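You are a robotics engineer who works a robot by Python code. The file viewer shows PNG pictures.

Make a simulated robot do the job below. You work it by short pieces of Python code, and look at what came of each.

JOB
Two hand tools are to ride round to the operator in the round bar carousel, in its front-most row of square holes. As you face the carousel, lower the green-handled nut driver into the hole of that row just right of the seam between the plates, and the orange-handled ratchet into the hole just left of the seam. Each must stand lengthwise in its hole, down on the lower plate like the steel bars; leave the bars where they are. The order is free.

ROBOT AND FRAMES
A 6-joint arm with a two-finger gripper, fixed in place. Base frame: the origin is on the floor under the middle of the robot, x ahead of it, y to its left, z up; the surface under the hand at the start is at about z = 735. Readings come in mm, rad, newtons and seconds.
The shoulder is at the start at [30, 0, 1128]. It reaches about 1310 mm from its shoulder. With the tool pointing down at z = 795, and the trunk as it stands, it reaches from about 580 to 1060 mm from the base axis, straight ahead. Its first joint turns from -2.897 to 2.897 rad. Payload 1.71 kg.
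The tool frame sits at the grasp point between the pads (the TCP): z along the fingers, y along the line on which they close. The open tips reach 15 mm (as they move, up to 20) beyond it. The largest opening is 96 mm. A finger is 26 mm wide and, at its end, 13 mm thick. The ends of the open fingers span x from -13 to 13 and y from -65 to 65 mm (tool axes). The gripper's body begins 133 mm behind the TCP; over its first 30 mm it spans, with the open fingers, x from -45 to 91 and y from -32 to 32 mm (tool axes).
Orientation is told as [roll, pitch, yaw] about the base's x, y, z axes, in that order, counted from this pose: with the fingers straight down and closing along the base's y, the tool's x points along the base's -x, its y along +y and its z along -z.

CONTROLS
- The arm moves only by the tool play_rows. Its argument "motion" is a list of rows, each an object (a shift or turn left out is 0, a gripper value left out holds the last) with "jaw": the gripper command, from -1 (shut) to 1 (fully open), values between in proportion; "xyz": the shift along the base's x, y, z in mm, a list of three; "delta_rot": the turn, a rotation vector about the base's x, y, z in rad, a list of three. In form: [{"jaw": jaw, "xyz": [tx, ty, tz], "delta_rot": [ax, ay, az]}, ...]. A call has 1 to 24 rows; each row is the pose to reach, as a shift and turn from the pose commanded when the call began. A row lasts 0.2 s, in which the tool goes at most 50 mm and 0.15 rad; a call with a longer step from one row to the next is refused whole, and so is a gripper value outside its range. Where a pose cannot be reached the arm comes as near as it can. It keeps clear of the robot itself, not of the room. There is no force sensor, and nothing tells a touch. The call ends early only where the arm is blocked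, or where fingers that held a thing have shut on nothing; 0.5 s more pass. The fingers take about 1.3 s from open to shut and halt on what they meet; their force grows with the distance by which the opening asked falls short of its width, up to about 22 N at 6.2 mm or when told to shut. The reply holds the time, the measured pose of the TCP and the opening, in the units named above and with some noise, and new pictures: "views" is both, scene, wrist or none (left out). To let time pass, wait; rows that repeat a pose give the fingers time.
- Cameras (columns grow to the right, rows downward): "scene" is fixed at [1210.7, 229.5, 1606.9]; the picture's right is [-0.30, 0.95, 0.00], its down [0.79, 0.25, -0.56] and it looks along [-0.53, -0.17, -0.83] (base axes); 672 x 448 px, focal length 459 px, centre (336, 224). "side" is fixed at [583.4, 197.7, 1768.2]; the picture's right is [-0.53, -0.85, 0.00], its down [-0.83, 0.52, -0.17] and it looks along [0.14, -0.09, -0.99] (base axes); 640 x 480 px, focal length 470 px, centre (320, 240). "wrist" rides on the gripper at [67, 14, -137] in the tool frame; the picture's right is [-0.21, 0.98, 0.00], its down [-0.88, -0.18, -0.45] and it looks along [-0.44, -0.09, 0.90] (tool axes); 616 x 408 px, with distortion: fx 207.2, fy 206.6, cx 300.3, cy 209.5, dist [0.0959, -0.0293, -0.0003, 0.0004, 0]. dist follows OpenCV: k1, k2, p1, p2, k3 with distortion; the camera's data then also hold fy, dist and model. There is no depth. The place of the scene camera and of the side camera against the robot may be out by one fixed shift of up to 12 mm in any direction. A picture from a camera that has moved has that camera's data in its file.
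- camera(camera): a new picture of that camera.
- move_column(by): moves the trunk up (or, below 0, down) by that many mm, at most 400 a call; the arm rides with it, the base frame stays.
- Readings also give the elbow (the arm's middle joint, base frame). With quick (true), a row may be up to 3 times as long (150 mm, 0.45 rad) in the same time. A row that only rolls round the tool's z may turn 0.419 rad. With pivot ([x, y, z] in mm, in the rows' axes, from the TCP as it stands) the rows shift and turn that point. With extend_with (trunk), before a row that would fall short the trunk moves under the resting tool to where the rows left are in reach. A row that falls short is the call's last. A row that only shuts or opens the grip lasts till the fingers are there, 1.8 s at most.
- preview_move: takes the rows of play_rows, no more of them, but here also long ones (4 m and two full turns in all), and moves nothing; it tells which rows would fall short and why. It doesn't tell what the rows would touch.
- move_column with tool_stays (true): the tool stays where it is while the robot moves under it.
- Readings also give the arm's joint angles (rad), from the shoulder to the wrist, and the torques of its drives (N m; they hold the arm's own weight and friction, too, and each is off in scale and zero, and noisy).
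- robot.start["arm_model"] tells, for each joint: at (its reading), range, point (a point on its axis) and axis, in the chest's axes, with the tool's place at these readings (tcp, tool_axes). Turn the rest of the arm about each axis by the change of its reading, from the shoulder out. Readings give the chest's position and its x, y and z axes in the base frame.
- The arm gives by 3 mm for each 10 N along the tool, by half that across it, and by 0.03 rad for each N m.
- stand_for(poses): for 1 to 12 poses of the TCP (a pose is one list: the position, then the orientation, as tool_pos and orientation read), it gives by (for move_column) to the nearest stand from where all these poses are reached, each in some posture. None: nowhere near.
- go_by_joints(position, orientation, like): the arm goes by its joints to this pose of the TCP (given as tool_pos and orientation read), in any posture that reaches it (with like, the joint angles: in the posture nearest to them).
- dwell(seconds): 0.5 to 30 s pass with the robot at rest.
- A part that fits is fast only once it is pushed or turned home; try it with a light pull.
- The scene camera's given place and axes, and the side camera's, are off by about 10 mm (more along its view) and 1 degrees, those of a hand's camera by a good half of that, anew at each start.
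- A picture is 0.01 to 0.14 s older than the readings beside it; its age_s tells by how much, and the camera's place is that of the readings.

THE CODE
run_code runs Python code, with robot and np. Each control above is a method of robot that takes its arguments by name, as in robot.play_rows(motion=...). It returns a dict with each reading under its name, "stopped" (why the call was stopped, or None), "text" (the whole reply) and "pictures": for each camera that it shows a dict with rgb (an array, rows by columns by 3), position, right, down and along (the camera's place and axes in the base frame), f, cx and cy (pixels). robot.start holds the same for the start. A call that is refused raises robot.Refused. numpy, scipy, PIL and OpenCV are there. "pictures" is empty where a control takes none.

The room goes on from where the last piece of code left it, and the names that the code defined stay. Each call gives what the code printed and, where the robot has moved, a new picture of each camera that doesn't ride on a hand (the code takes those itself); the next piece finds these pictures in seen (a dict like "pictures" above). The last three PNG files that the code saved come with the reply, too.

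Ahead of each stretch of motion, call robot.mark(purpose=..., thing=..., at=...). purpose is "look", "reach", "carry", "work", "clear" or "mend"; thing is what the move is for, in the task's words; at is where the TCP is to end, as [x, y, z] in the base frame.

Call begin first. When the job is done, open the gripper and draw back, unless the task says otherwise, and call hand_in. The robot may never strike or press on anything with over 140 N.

Request:
begin()

```text
The code runs in /workdir/runs/start0.
clock: 0.0
tool_pos: [571.9, -250.3, 1065.9]
orientation: [0.001, 0.002, 0.001]
finger_gap: 95.9
joint angles: [0.447, 0.237, 0.0, 2.243, 0.005, 1.557, -0.447]
joint torques: [1.28, -25.12, 0.72, -14.42, 0.19, 0.12, -0.03]
elbow: [134.5, -50.1, 1614.9]
trunk travel left (down, up): [-295.0, 95.0]
chest position: [17.6, 0.0, 1127.8]
chest axes: [[0.9999, -0.0001, -0.0157], [0.0001, 1.0, 0.0], [0.0157, 0.0, 0.9999]]
at 0 s; pictures: scene, side
```

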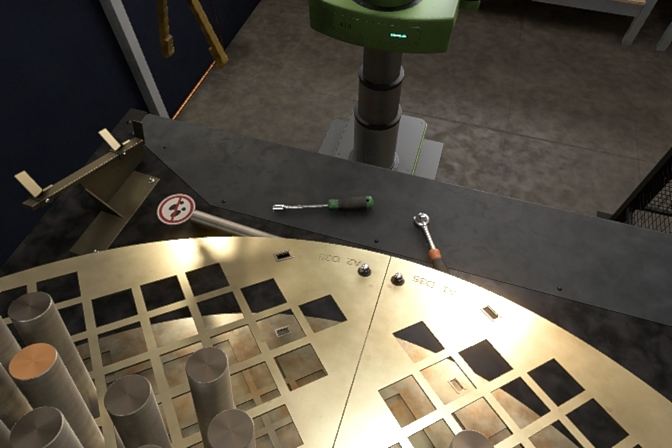

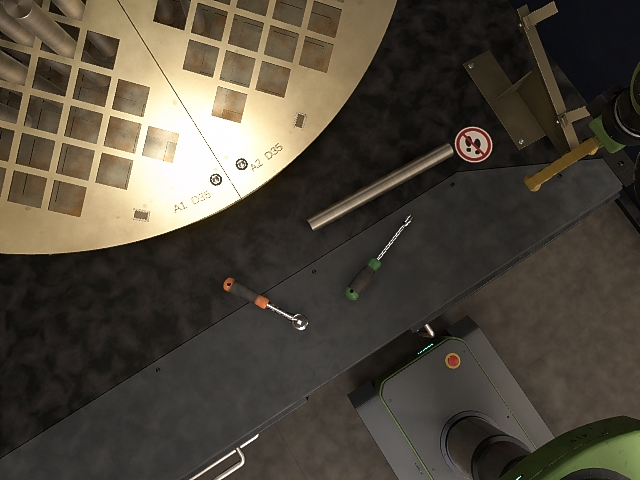

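```python
import numpy as np, cv2
from PIL import Image
print(robot.start.keys())
print(robot.start['text'])
print(robot.start['arm_model'])
P={}
for c in ['scene','side','wrist']:
    r=robot.camera(camera=c)
    P[c]=r['pictures'][c]
    print(c,{k:v for k,v in P[c].items() if k!='rgb'})
    im=Image.fromarray(P[c]['rgb']); im=im.resize((im.width*2,im.height*2),Image.LANCZOS); im.save(f'{c}0.png')
```

```text
dict_keys(['stopped', 'text', 'clock', 'tool_pos', 'orientation', 'finger_gap', 'joint angles', 'joint torques', 'elbow', 'trunk travel left (down, up)', 'chest position', 'chest axes', 'pictures', 'arm_model'])
clock: 0.0
tool_pos: [571.9, -250.3, 1065.9]
orientation: [0.001, 0.002, 0.001]
finger_gap: 95.9
joint angles: [0.447, 0.237, 0.0, 2.243, 0.005, 1.557, -0.447]
joint torques: [1.28, -25.12, 0.72, -14.42, 0.19, 0.12, -0.03]
elbow: [134.5, -50.1, 1614.9]
trunk travel left (down, up): [-295.0, 95.0]
chest position: [17.6, 0.0, 1127.8]
chest axes: [[0.9999, -0.0001, -0.0157], [0.0001, 1.0, 0.0], [0.0157, 0.0, 0.9999]]
{'at': [0.4468, 0.23702, 0.0, 2.24327, 0.00576, 1.55736, -0.44646], 'range': [[-2.86234, 2.86234], [-0.90757, 1.46608], [0.0, 0.0], [0.48869, 2.9147], [-2.86234, 2.86234], [-2.00713, 2.00713], [-3.00197, 3.00197]], 'point': [[15.1, 0.0, -177.4], [12.3, 0.0, 0.6], [41.7, -15.2, 146.7], [110.4, -50.6, 487.5], [439.9, -206.4, 205.5], [530.1, -249.6, 207.0], [532.1, -249.6, 142.0]], 'axis': [[0.0157, 0.0, -0.9999], [0.0, 0.0, 0.0], [0.0, 0.0, 0.0], [0.0, 0.0, 0.0], [0.9017, -0.4321, 0.0141], [0.4319, 0.9018, 0.0125], [0.0303, -0.0006, -0.9996]], 'slides': [False, False, False, False, False, False, False], 'tcp': [537.7, -249.7, -44.9], 'tool_axes': [[-0.9995, 0.0003, -0.0303], [0.0003, 1.0, -0.0006], [0.0303, -0.0006, -0.9996]]}
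scene {'position': array([1210.7,  229.5, 1606.9]), 'right': array([-0.3041,  0.9526,  0.    ]), 'down': array([ 0.7888,  0.2518, -0.5607]), 'along': array([-0.5341, -0.1705, -0.828 ]), 'f': 458.9, 'cx': 336.0, 'cy': 224.0, 'age_s': 0.048}
side {'position': array([ 583.4,  197.7, 1768.2]), 'right': array([-0.5315, -0.847 ,  0.    ]), 'down': array([-0.8348,  0.5238, -0.1693]), 'along': array([ 0.1434, -0.09  , -0.9856]), 'f': 470.4, 'cx': 320.0, 'cy': 240.0, 'age_s': 0.035}
wrist {'position': array([ 505.5, -237.4, 1202.3]), 'right': array([ 2.056e-01,  9.787e-01, -2.000e-04]), 'down': array([ 0.8774, -0.1841,  0.4431]), 'along': array([ 0.4336, -0.0913, -0.8965]), 'f': 207.2, 'cx': 300.3, 'cy': 209.5, 'fy': 206.6, 'dist': array([ 0.0959, -0.0293, -0.0003,  0.0004,  0.    ]), 'model': 'radial', 'age_s': 0.046}
at 0 s; pictures: scene0.png, side0.png, wrist0.png
```

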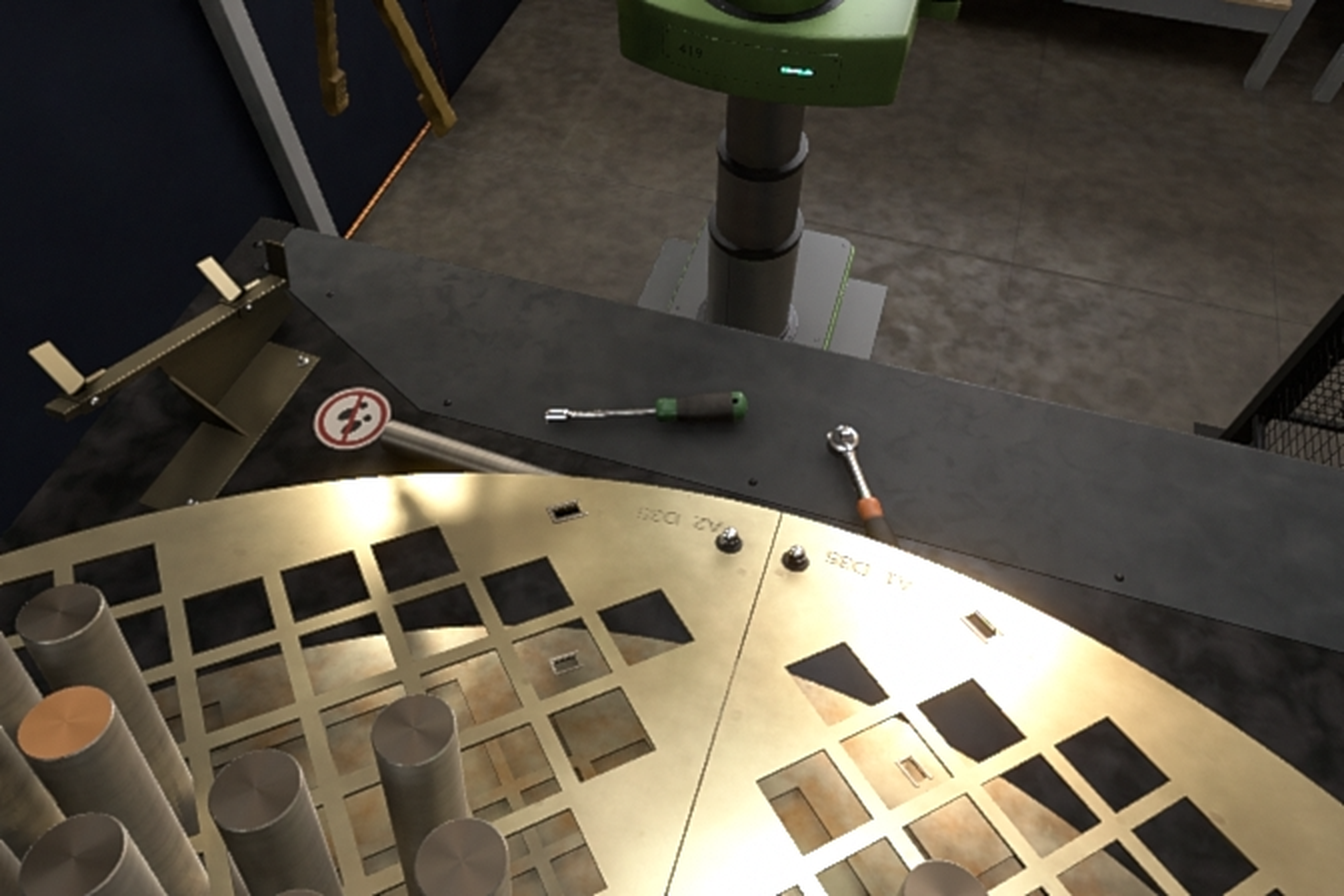

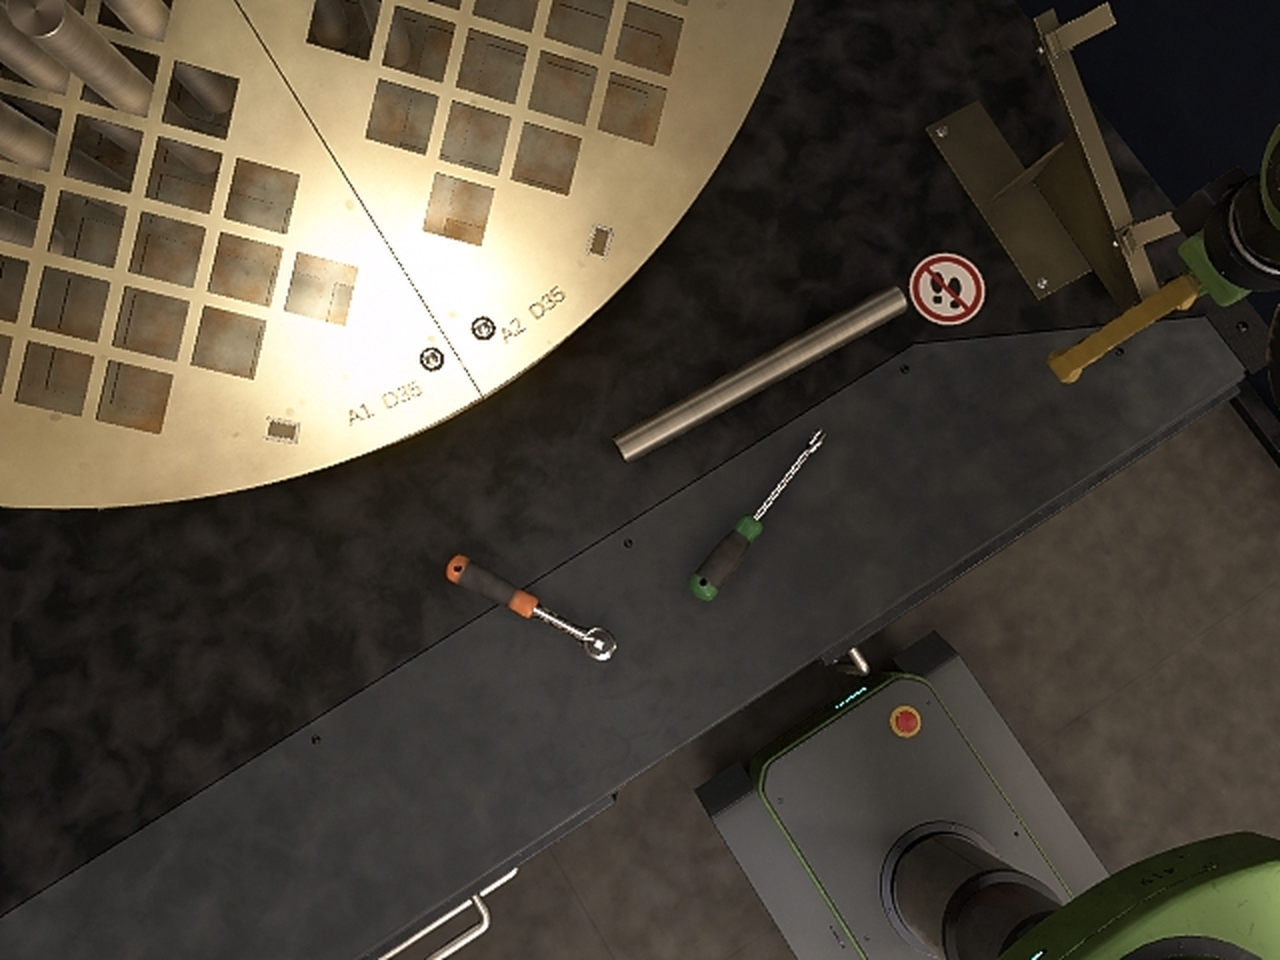

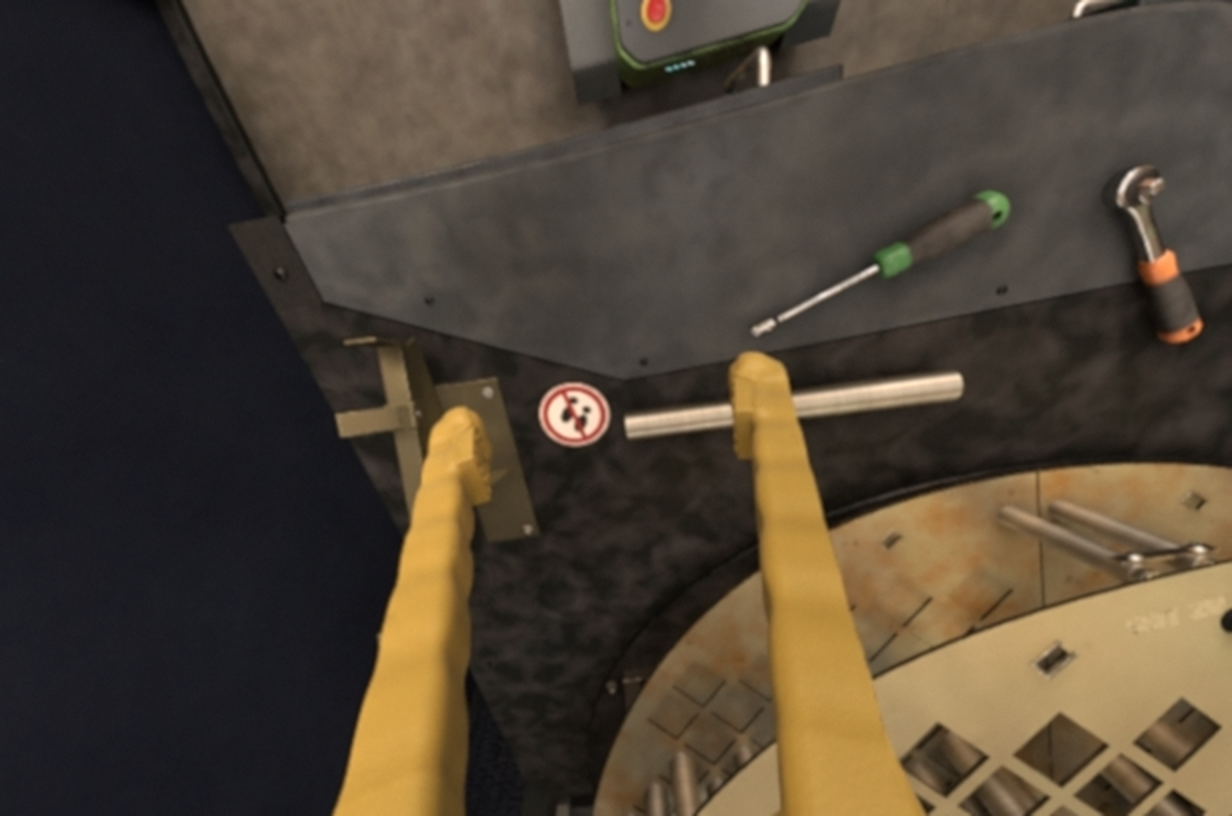

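```python
def ray(c,uv):
    u,v=uv
    if 'dist' in c:
        K=np.array([[c['f'],0,c['cx']],[0,c['fy'],c['cy']],[0,0,1]])
        x,y=cv2.undistortPointsIter(np.array([[[u,v]]],float),K,np.array(c['dist'],float),None,None,(3,100,1e-9))[0,0]
    else:
        x,y=(u-c['cx'])/c['f'],(v-c['cy'])/c['f']
    d=x*np.array(c['right'])+y*np.array(c['down'])+np.array(c['along'])
    return np.array(c['position'],float),d/np.linalg.norm(d)
def proj(c,p):
    q=np.array(p,float)-c['position']
    x,y,z=q@c['right'],q@c['down'],q@c['along']
    x/=z;y/=z
    if 'dist' in c:
        k1,k2,p1,p2,k3=c['dist'];r2=x*x+y*y;s=1+k1*r2+k2*r2**2+k3*r2**3
        x,y=x*s+2*p1*x*y+p2*(r2+2*x*x),y*s+p1*(r2+2*y*y)+2*p2*x*y
        return np.array([c['cx']+c['f']*x,c['cy']+c['fy']*y])
    return np.array([c['cx']+c['f']*x,c['cy']+c['f']*y])
def onz(c,uv,z):
    o,d=ray(c,uv);return o+d*(z-o[2])/d[2]
def tri(obs):
    A=np.zeros((3,3));b=np.zeros(3)
    for c,uv in obs:
        o,d=ray(c,uv);M=np.eye(3)-np.outer(d,d);A+=M;b+=M@o
    p=np.linalg.solve(A,b)
    res=[np.linalg.norm(np.cross(p-ray(c,uv)[0],ray(c,uv)[1])) for c,uv in obs]
    return p.round(1),np.round(res,1)
def crop(c,box,s,name,grid=10,gain=1.0):
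    rgb=c['rgb'] if isinstance(c,dict) else c
    x0,y0,x1,y1=box
    im=rgb[y0:y1,x0:x1]
    if gain!=1: im=(255*np.clip(im/255.,0,1)**(1/gain)).astype(np.uint8)
    im=cv2.resize(im,None,fx=s,fy=s,interpolation=cv2.INTER_CUBIC).copy()
    if grid:
        for x in range((x0//grid+1)*grid,x1,grid):
            X=int((x-x0+0.5)*s); cv2.line(im,(X,0),(X,8),(0,255,255),1); cv2.putText(im,str(x),(X-12,20),0,0.38,(0,255,255),1)
            for y in range((y0//grid+1)*grid,y1,grid):
                Y=int((y-y0+0.5)*s); cv2.circle(im,(X,Y),1,(0,255,255),-1)
        for y in range((y0//grid+1)*grid,y1,grid):
            Y=int((y-y0+0.5)*s); cv2.line(im,(0,Y),(8,Y),(0,255,255),1); cv2.putText(im,str(y),(10,Y+4),0,0.38,(0,255,255),1)
    Image.fromarray(im).save(name)
def avgcam(cam,n=6):
    L=[robot.camera(camera=cam)['pictures'][cam] for i in range(n)]
    c=dict(L[0]); c['rgb']=np.mean([l['rgb'] for l in L],0).round().astype(np.uint8)
    for k in ['position','right','down','along']: c[k]=np.mean([l[k] for l in L],0)
    return c
A={k:avgcam(k) for k in ['scene','side','wrist']}
crop(A['scene'],(260,180,470,370),6,'a.png')
crop(A['side'],(120,70,320,240),6,'b.png')
crop(A['side'],(210,200,430,345),6,'c.png',gain=1.4)
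```

```text
at 0 s; pictures: a.png, b.png, c.png
```

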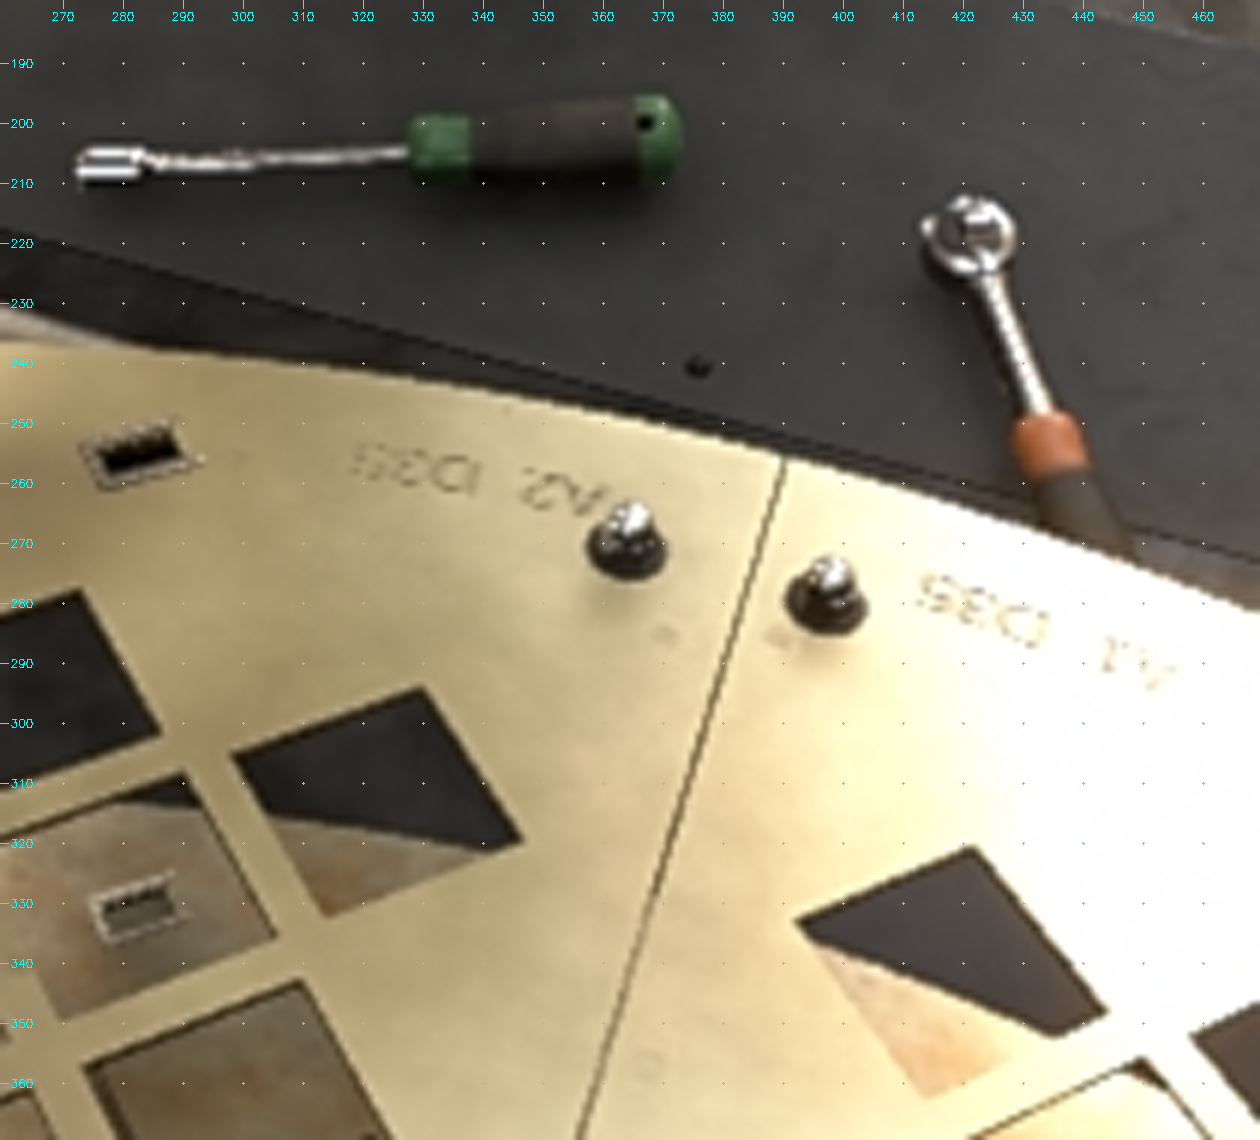

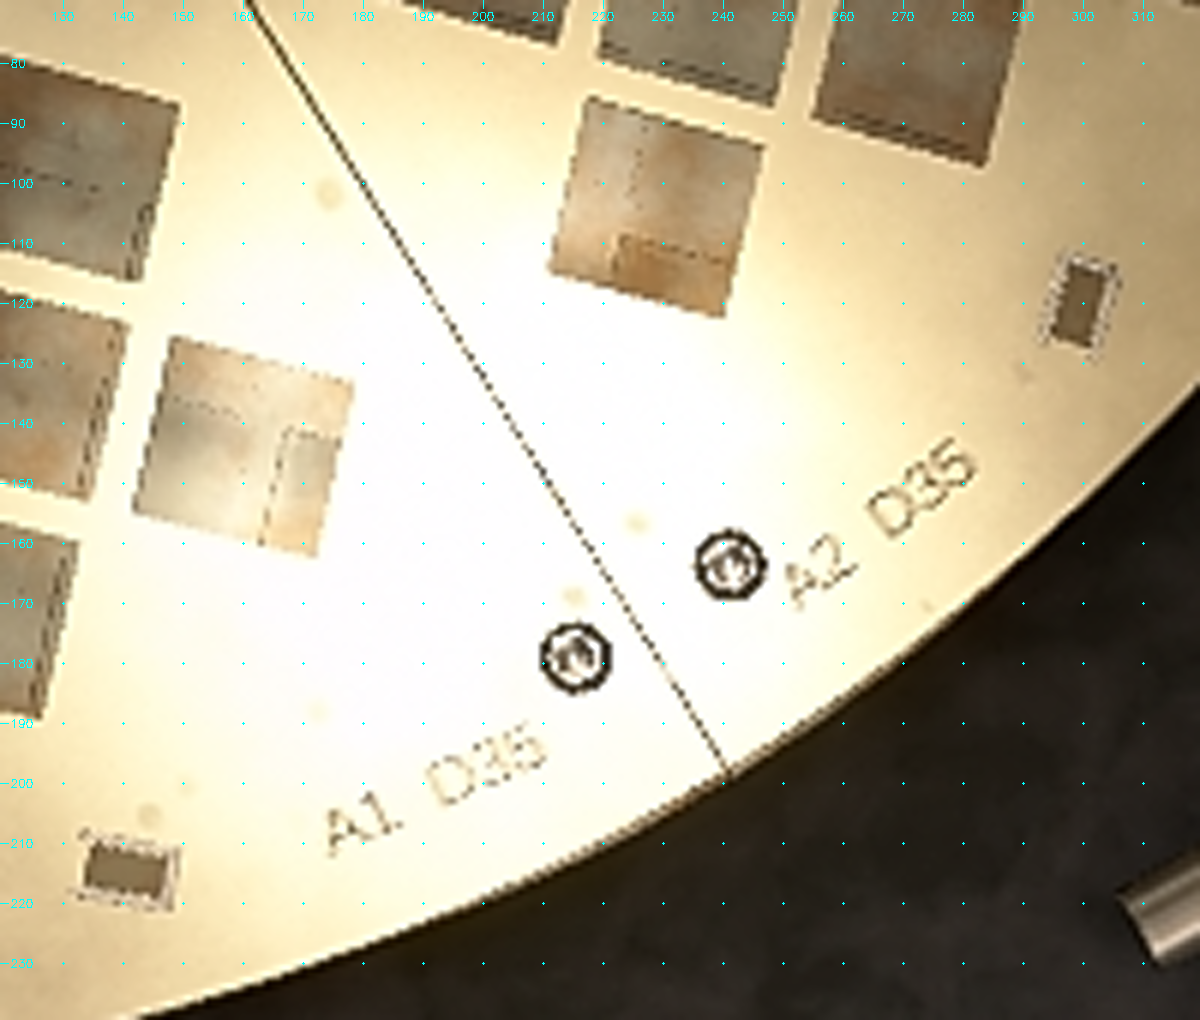

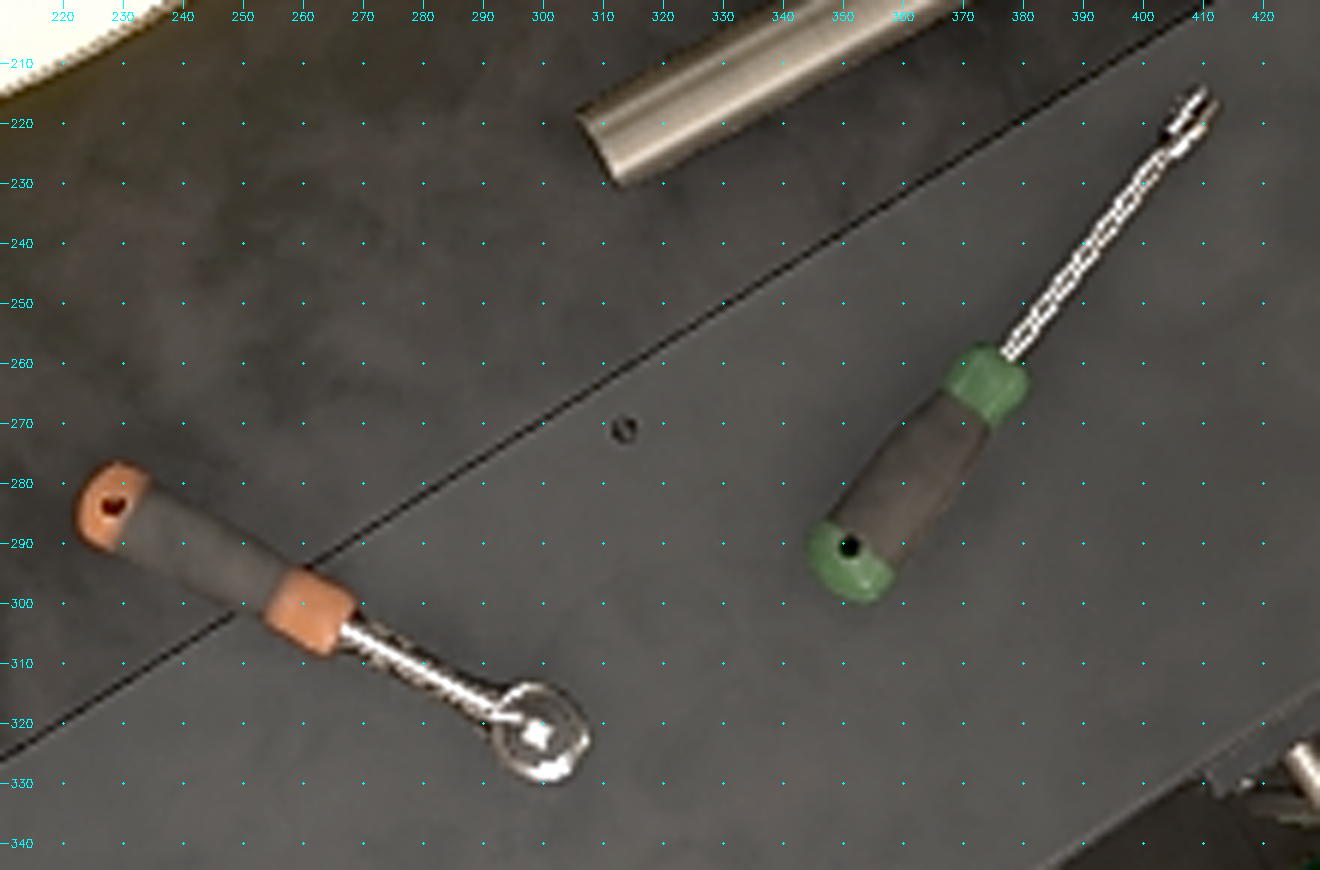

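```python
crop(A['wrist'],(360,70,616,220),5,'a.png',gain=1.4)
crop(A['wrist'],(400,220,616,408),6,'b.png',gain=1.2)
crop(A['wrist'],(110,90,400,290),5,'c.png',gain=1.4)
```

```text
at 0 s; pictures: a.png, b.png, c.png
```

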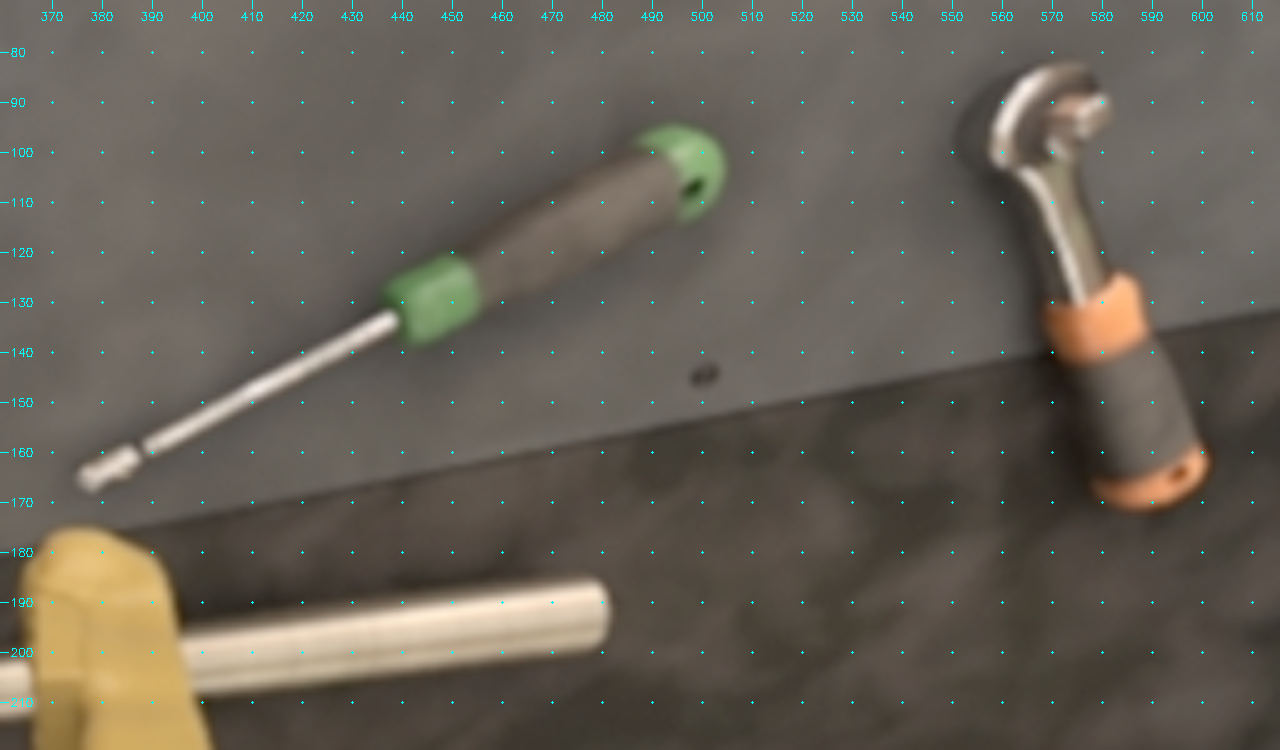

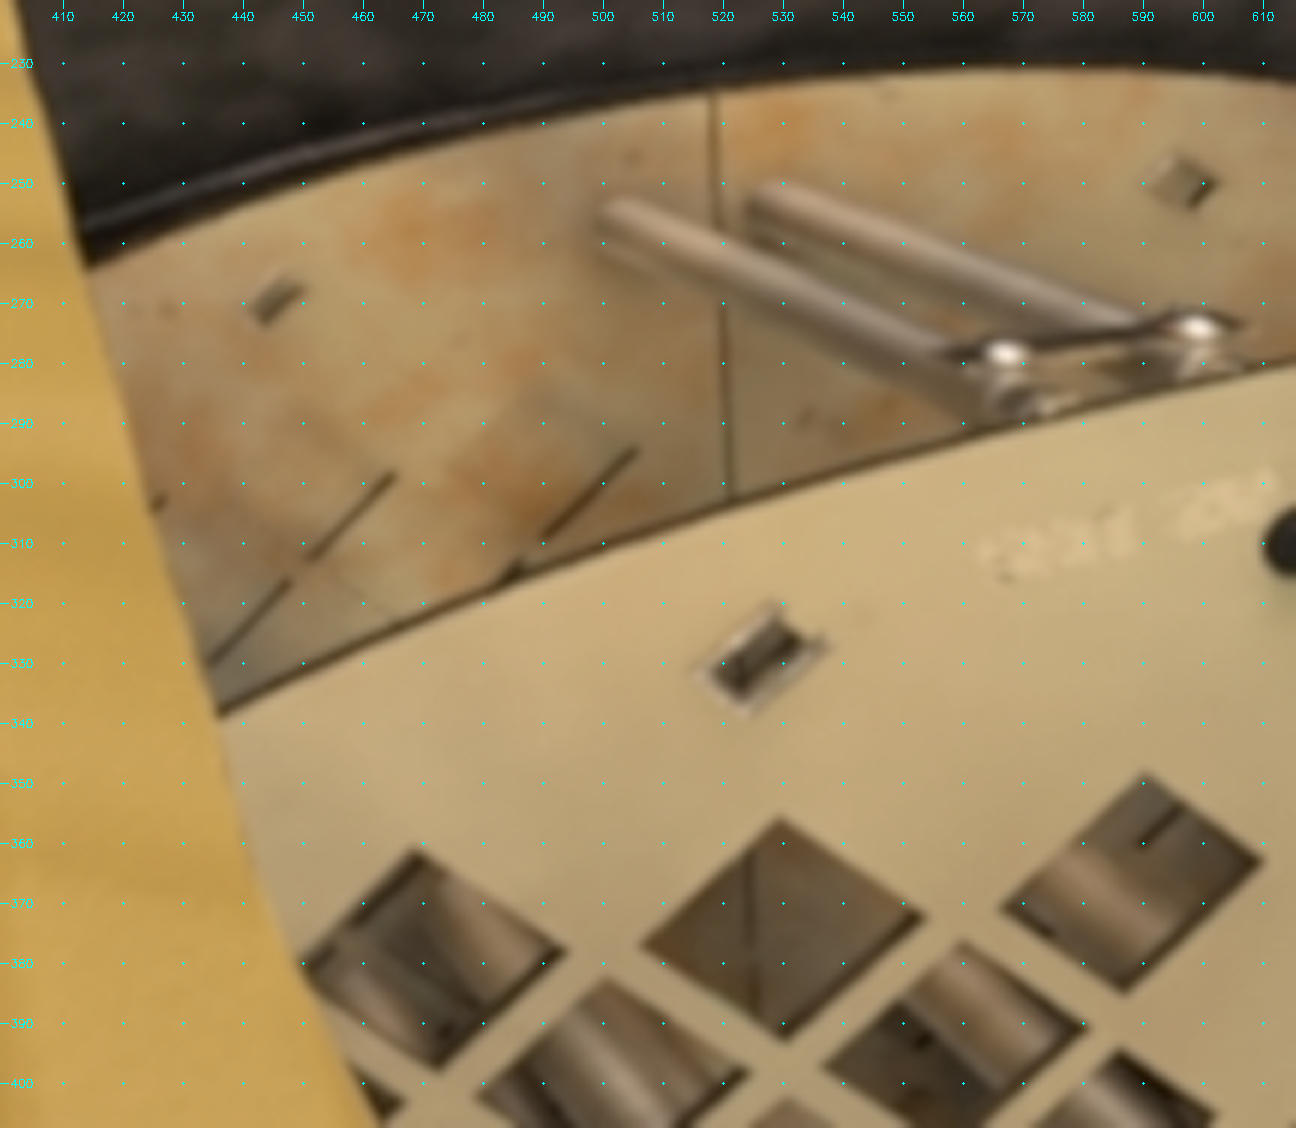

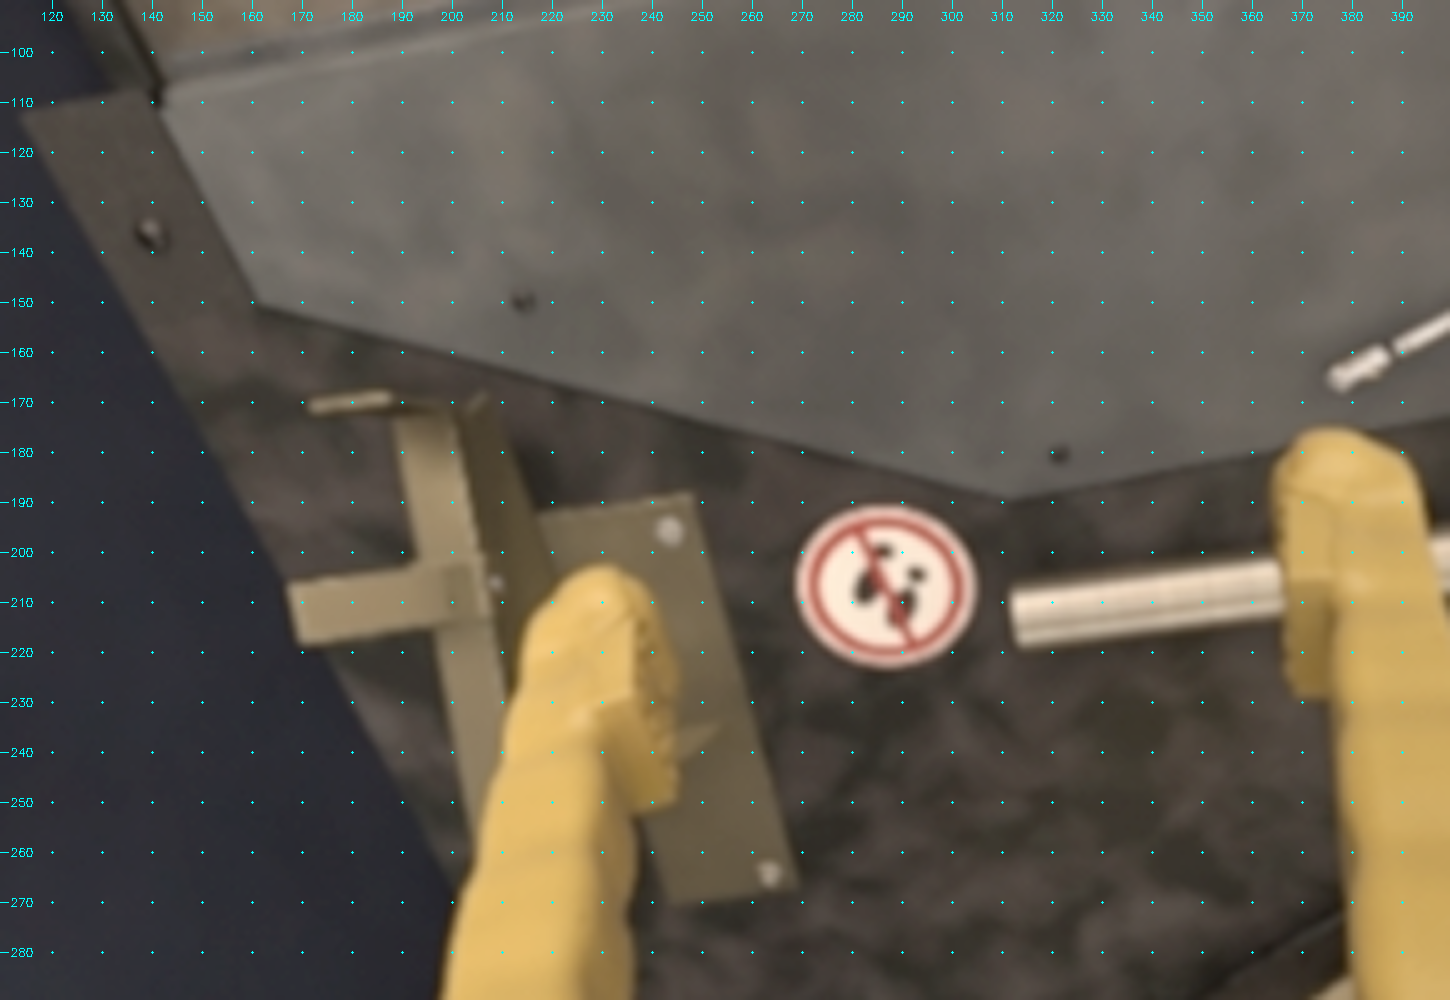

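```python
crop(A['scene'],(60,0,280,260),5,'a.png',gain=1.5)
crop(A['side'],(430,40,640,220),6,'b.png',gain=1.5)
crop(A['scene'],(160,240,400,448),5,'c.png',gain=1.1)
```

```text
at 0 s; pictures: a.png, b.png, c.png
```

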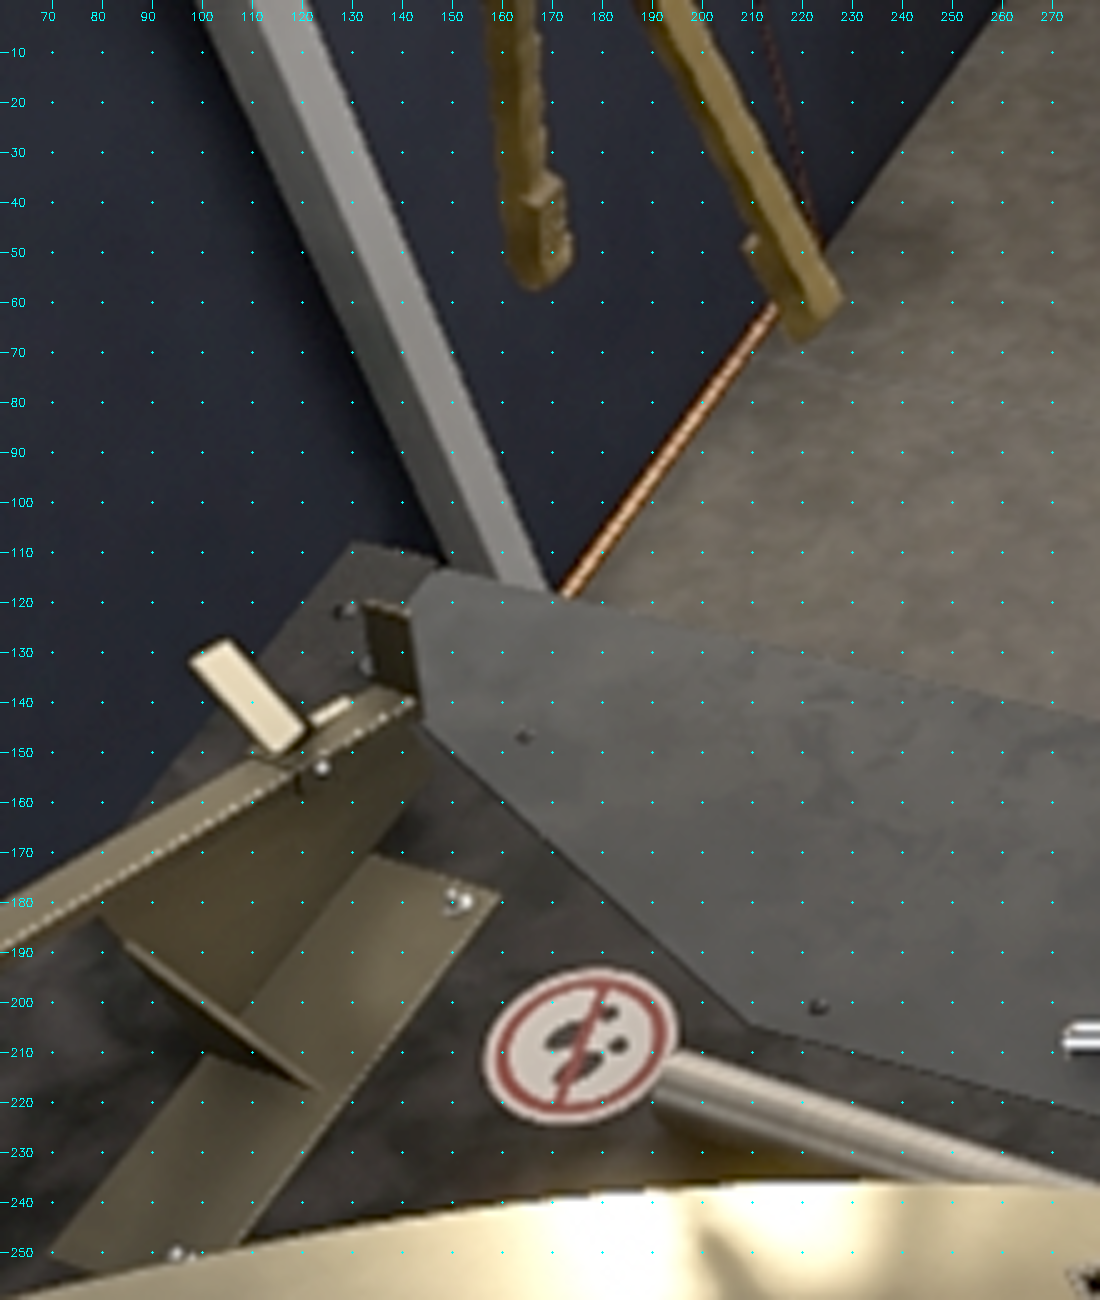

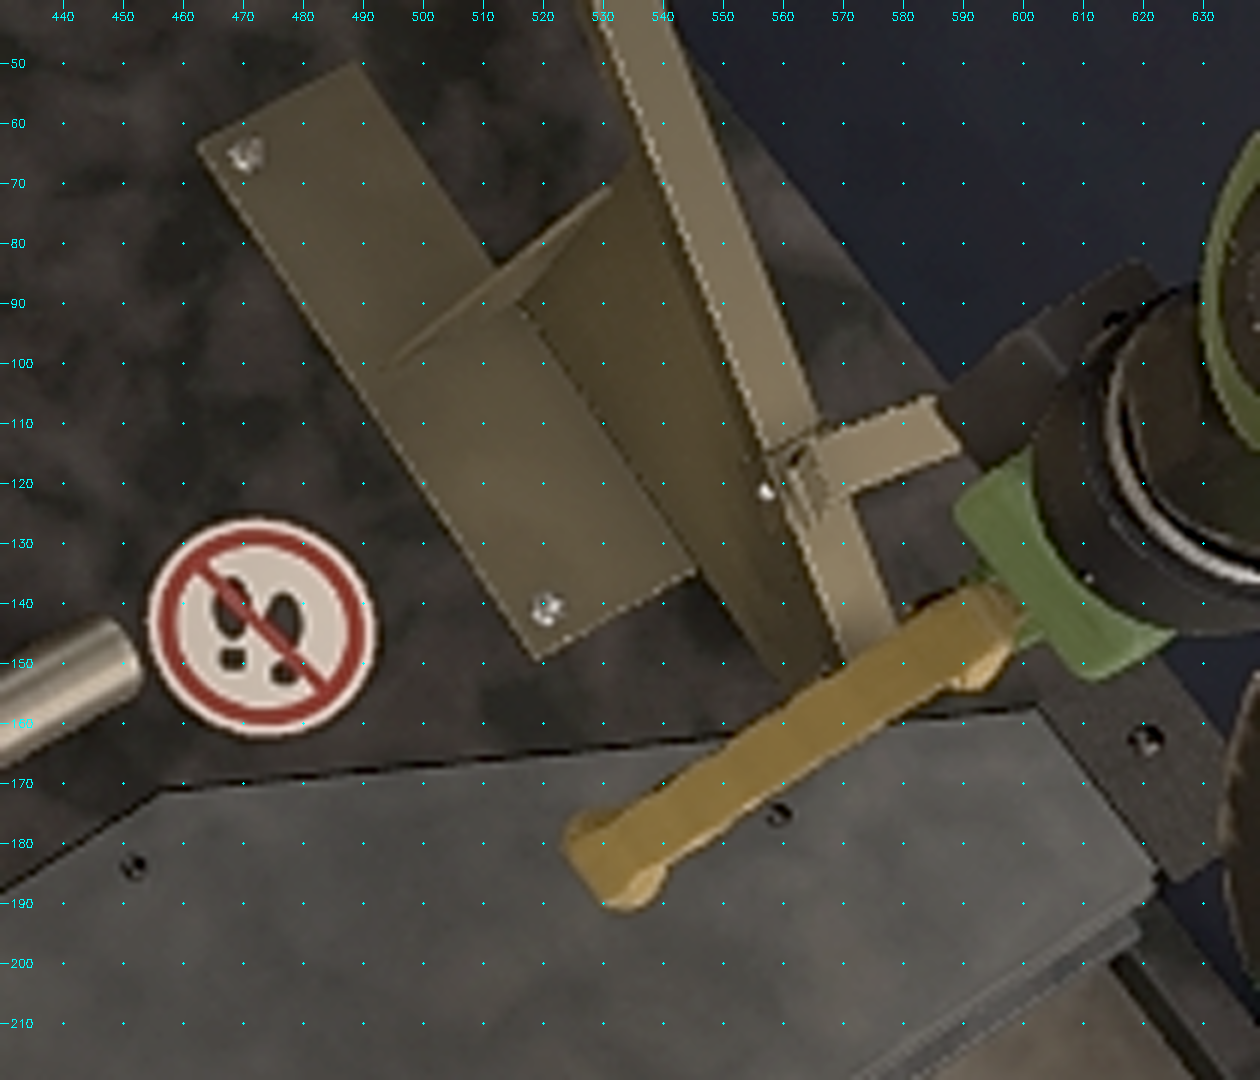

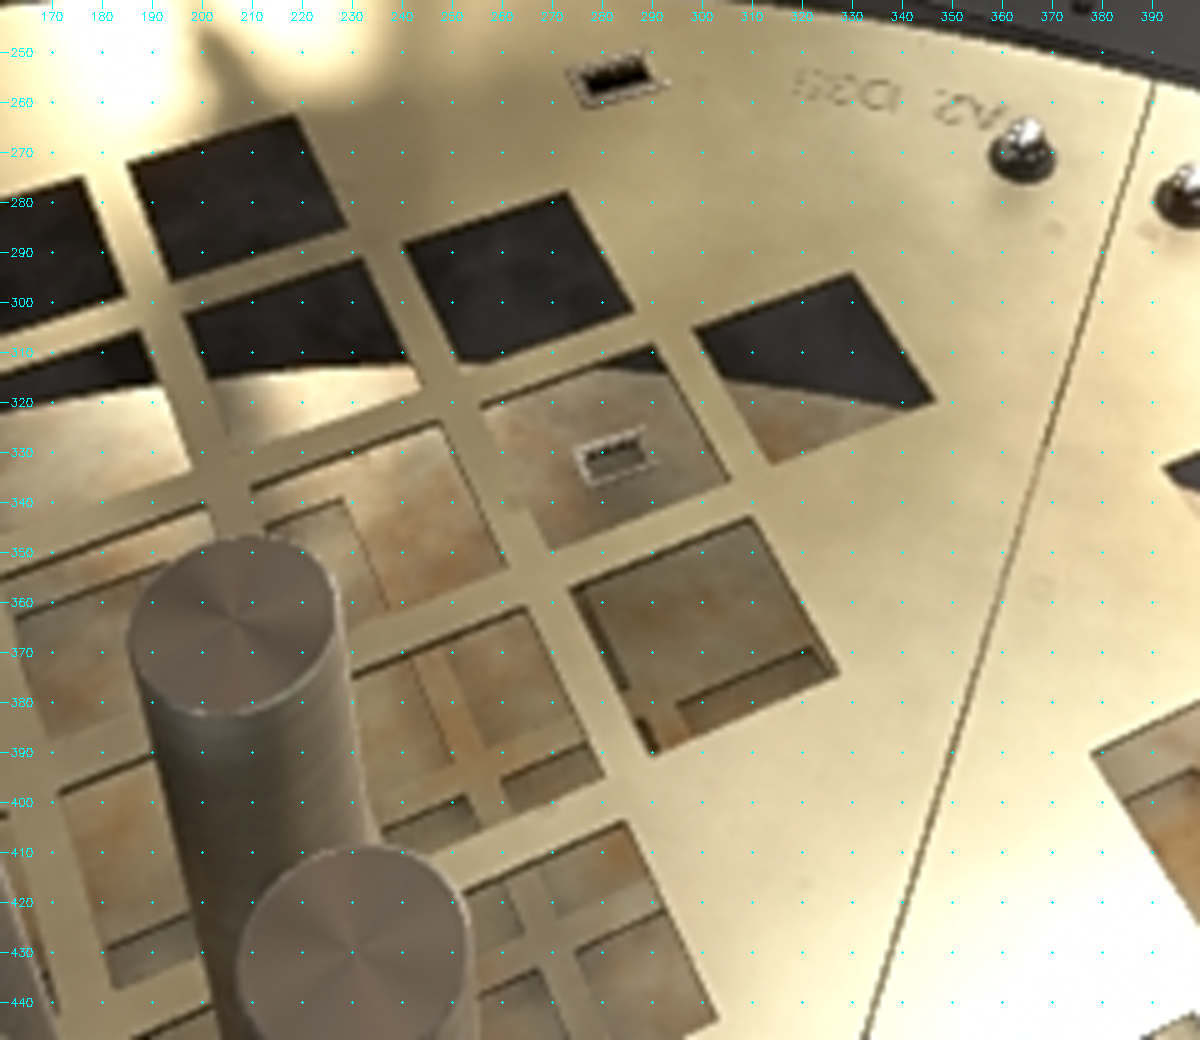

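```python
from scipy.optimize import least_squares
from scipy.spatial.transform import Rotation as Rot
R0=np.diag([-1.,1,-1])
def Rtool(o): return Rot.from_euler('xyz',o).as_matrix()@R0
def orient(R): return Rot.from_matrix(R@R0.T).as_euler('xyz')
F={
'Rf':dict(scene=(330,294),side=(240.3,122.5),w0=(590.3,348)),
'Rl':dict(scene=(346.7,319.7),side=(211,114.7),w0=(610,363)),
'Rb':dict(scene=(314.2,332.5),side=(217.2,85.3),w0=(587,385.3)),
'Rr':dict(scene=(298,305.2),side=(247,93.5),w0=(566.2,370.8)),
'Lf':dict(scene=(421.7,320.3),side=(172.3,162.3)),
'Ll':dict(scene=(444.3,348.3),side=(141.5,154.7)),
'Lb':dict(scene=(414,362.7),side=(148,125.3)),
'Lr':dict(scene=(392,332.8),side=(178.5,133.2)),
'R2f':dict(scene=(273.2,277.7),side=(284,97.5),w0=(529.7,355.7)),
'R2l':dict(scene=(286.5,301.7),side=(254.7,89.3),w0=(553.8,372.2)),
'R2r':dict(scene=(240,288.3),w0=(506.2,376.8)),
'R3f':dict(scene=(219,262.5),w0=(468.7,361)),
'R3l':dict(scene=(229,285),w0=(494,378)),
's1':dict(scene=(376,240.7),side=(313.5,271.2),w0=(500.5,144.5)),
's2':dict(scene=(223.3,201),side=(451.8,184),w0=(321.4,180.4)),
's3':dict(scene=(164.4,147),side=(559.3,175.2),w0=(214.3,150)),
's0':dict(scene=(559.3,288.3),side=(157.8,369.5)),
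'sign':dict(scene=(175.8,208.7),side=(473.2,144),w0=(286.8,206.8)),
'ghole':dict(scene=(367.2,199.8),side=(351.2,290.5),w0=(498.2,107)),
'ohole':dict(side=(228.4,283.6),w0=(595.2,164.2)),
'slotR':dict(scene=(282.7,255.3),side=(299.5,120.3),w0=(526.5,329.5)),
'slotRlow':dict(scene=(282.3,331),w0=(445.5,269.8)),
'seam':dict(scene=(390.3,255.7),side=(241.2,198.7)),
'brk':dict(scene=(159.7,178.3),side=(519,149.5),w0=(248,188)),
'pc':dict(scene=(209.7,204.5),side=(456.3,171.5),w0=(311.5,189.3)),
}
C={'scene':A['scene'],'side':A['side'],'w0':A['wrist']}
for k,v in F.items(): print(k,*tri([(C[c],uv) for c,uv in v.items()]))
def adj(c,x):
    M=np.array([c['right'],c['down'],c['along']]).T
    d=dict(c); d['position']=c['position']+M@x[:3]
    M2=M@Rot.from_rotvec(x[3:6]).as_matrix()
    d['right'],d['down'],d['along']=M2.T
    return d
def kind(n): return 0 if n.startswith('scene') else 1 if n.startswith('side') else 2
TOP=['Rf','Rl','Rb','Rr','Lf','Ll','Lb','Lr','R2f','R2l','R2r','R3f','R3l','seam']
def BA(extra=None):
    names=list(F)
    p0=np.array([tri([(C[c],uv) for c,uv in F[k].items()])[0] for k in names])
    def res(x):
        X=x[:18].reshape(3,6);p=dict(zip(names,x[18:].reshape(-1,3)))
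        cc={n:adj(c,X[kind(n)]) for n,c in C.items()}
        r=[]
        for k in names:
            for c,uv in F[k].items(): r+=list((proj(cc[c],p[k])-uv)/0.4)
        for i in (0,1): r+=list(X[i,:3]/np.array([9,9,12]))+list(X[i,3:]/0.012)
        r+=list(X[2,:3]/4)+list(X[2,3:]/0.007)
        z=np.array([p[k][2] for k in TOP if k in p]); r+=list((z-z.mean())/0.5)
        z=np.array([p[k][2] for k in ['s0','s1','s2','s3']]); r+=list((z-z.mean())/0.5)
        r.append((p['sign'][2]-735)/4)
        if extra: r+=list(extra(cc,p,X))
        return np.array(r)
    s=least_squares(res,np.r_[np.zeros(18),p0.ravel()],x_scale=np.r_[np.tile([1,1,1,.001,.001,.001],3),np.ones(p0.size)],loss='soft_l1',f_scale=2)
    X=s.x[:18].reshape(3,6);p=dict(zip(names,s.x[18:].reshape(-1,3)))
    cc={n:adj(c,X[kind(n)]) for n,c in C.items()}
    return X,p,cc,s
np.set_printoptions(suppress=True,precision=3,linewidth=160)
X,p,cc,s=BA()
print(X,s.cost)
for k in p: print(k,p[k].round(1),[np.round(proj(cc[c],p[k])-uv,1).tolist() for c,uv in F[k].items()])
```

```text
Rf [939.9 133.2 992.4] [4.5 6.5 4.9]
Rl [ 974.7  169.1 1002.4] [4.7 6.2 4.7]
Rb [1009.7  133.7 1012.6] [4.9 6.8 5.1]
Rr [ 974.7   97.2 1002.7] [4.4 6.6 5. ]
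Lf [ 940.2  268.3 1005.7] [0.6 0.6]
Ll [ 974.3  304.2 1016.3] [0.9 0.9]
Lb [1008.5  269.4 1026.5] [0.6 0.6]
Lr [ 974.6  233.5 1016.4] [0.6 0.6]
R2f [939.9  44.  991.8] [4.3 6.1 4.6]
R2l [ 975.    80.2 1002. ] [5.1 6.8 5. ]
R2r [969.1   5.3 998.8] [0.2 0.2]
R3f [935.  -47.7 988.8] [0.1 0.1]
R3l [969.3 -12.6 998.7] [0.1 0.1]
s1 [673.2 150.2 740.5] [4.9 8.8 5.9]
s2 [ 673.6 -220.1  739. ] [ 4.  10.1  7.6]
s3 [ 561.1 -436.9  741.4] [3.7 9.6 9.3]
s0 [677.8 535.5 761.7] [0.1 0.1]
sign [ 725.9 -317.2  735.6] [ 4.5 10.3  8.2]
ghole [593.  105.9 772.3] [4.6 9.1 6.2]
ohole [750.3 324.3 753.4] [5.1 5.1]
slotR [893.6  40.3 979.5] [4.7 6.7 5. ]
slotRlow [942.6  38.5 788.8] [0.6 0.6]
seam [833.8 201.3 973.4] [1.3 1.3]
brk [ 658.1 -395.6  740.6] [ 4.5 10.7  9.5]
pc [ 691.9 -246.7  737. ] [ 4.5 10.9  8.1]
[[ -7.578  25.604  59.983   0.067   0.017  -0.013]
 [ -2.282 -24.501  25.105  -0.075   0.046  -0.01 ]
 [  1.387  -2.045 -11.415   0.08   -0.017  -0.02 ]] 274.48528287431475
Rf [893.1 123.7 969.7] [[-0.3, -0.5], [-0.1, -0.1], [0.5, 0.5]]
Rl [927.3 158.8 975.2] [[-0.2, 0.3], [0.1, -0.0], [0.2, -0.3]]
Rb [961.9 124.8 982. ] [[-0.1, 0.6], [0.2, 0.6], [-0.2, -0.2]]
Rr [927.6  89.3 976. ] [[0.1, 0.1], [-0.2, 0.4], [-0.6, -0.0]]
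Lf [892.5 255.3 974.1] [[0.0, -1.9], [-0.9, -0.8]]
Ll [926.4 291.4 975.3] [[-0.2, 0.3], [0.1, 0.5]]
Lb [960.1 258.  976.9] [[-0.1, 1.7], [0.8, 2.4]]
Lr [926.7 221.4 975.3] [[-0.2, 0.3], [0.1, 0.5]]
R2f [893.1  37.4 970.3] [[-0.1, -1.0], [-0.2, -0.5], [0.4, 0.3]]
R2l [927.7  72.6 975.5] [[0.3, 0.4], [0.6, -0.2], [0.0, -0.3]]
R2r [928.3   3.2 975.7] [[0.5, 0.2], [-0.5, -0.0]]
R3f [894.9 -48.3 970.4] [[-0.3, -0.6], [0.5, 0.6]]
R3l [928.6 -14.1 975.8] [[0.2, 0.2], [-0.3, -0.2]]
s1 [616.5 140.5 742.4] [[0.0, -0.1], [-0.0, -0.2], [0.1, -0.1]]
s2 [ 618.8 -220.   742.3] [[0.1, -0.3], [0.1, -0.2], [0.2, 0.1]]
s3 [ 508.5 -438.   742.8] [[-0.3, 0.9], [-0.1, 0.2], [-0.1, -0.4]]
s0 [613.5 521.2 742.5] [[-0.5, -0.0], [-0.5, 0.2]]
sign [ 669.7 -314.5  735.1] [[0.2, -0.0], [-0.0, -0.2], [-0.1, -0.0]]
ghole [541.2  97.5 779.3] [[0.1, -0.2], [-0.1, 0.1], [-0.1, 0.1]]
ohole [687.3 305.3 758.4] [[-0.0, -0.0], [0.0, -0.0]]
slotR [848.   33.9 960.9] [[0.2, -0.1], [-0.0, -0.3], [-0.0, -0.1]]
slotRlow [887.   34.3 773.5] [[-0.0, 0.0], [0.0, -0.0]]
seam [785.3 186.2 974.1] [[0.5, -11.4], [-0.2, -4.1]]
brk [ 604.5 -392.2  743.4] [[0.2, 0.0], [-0.0, 0.1], [-0.2, 0.2]]
pc [ 636.5 -246.2  738. ] [[0.1, 0.2], [0.3, -0.0], [0.2, 0.0]]
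at 0 s; pictures: none, as the robot has not moved
```

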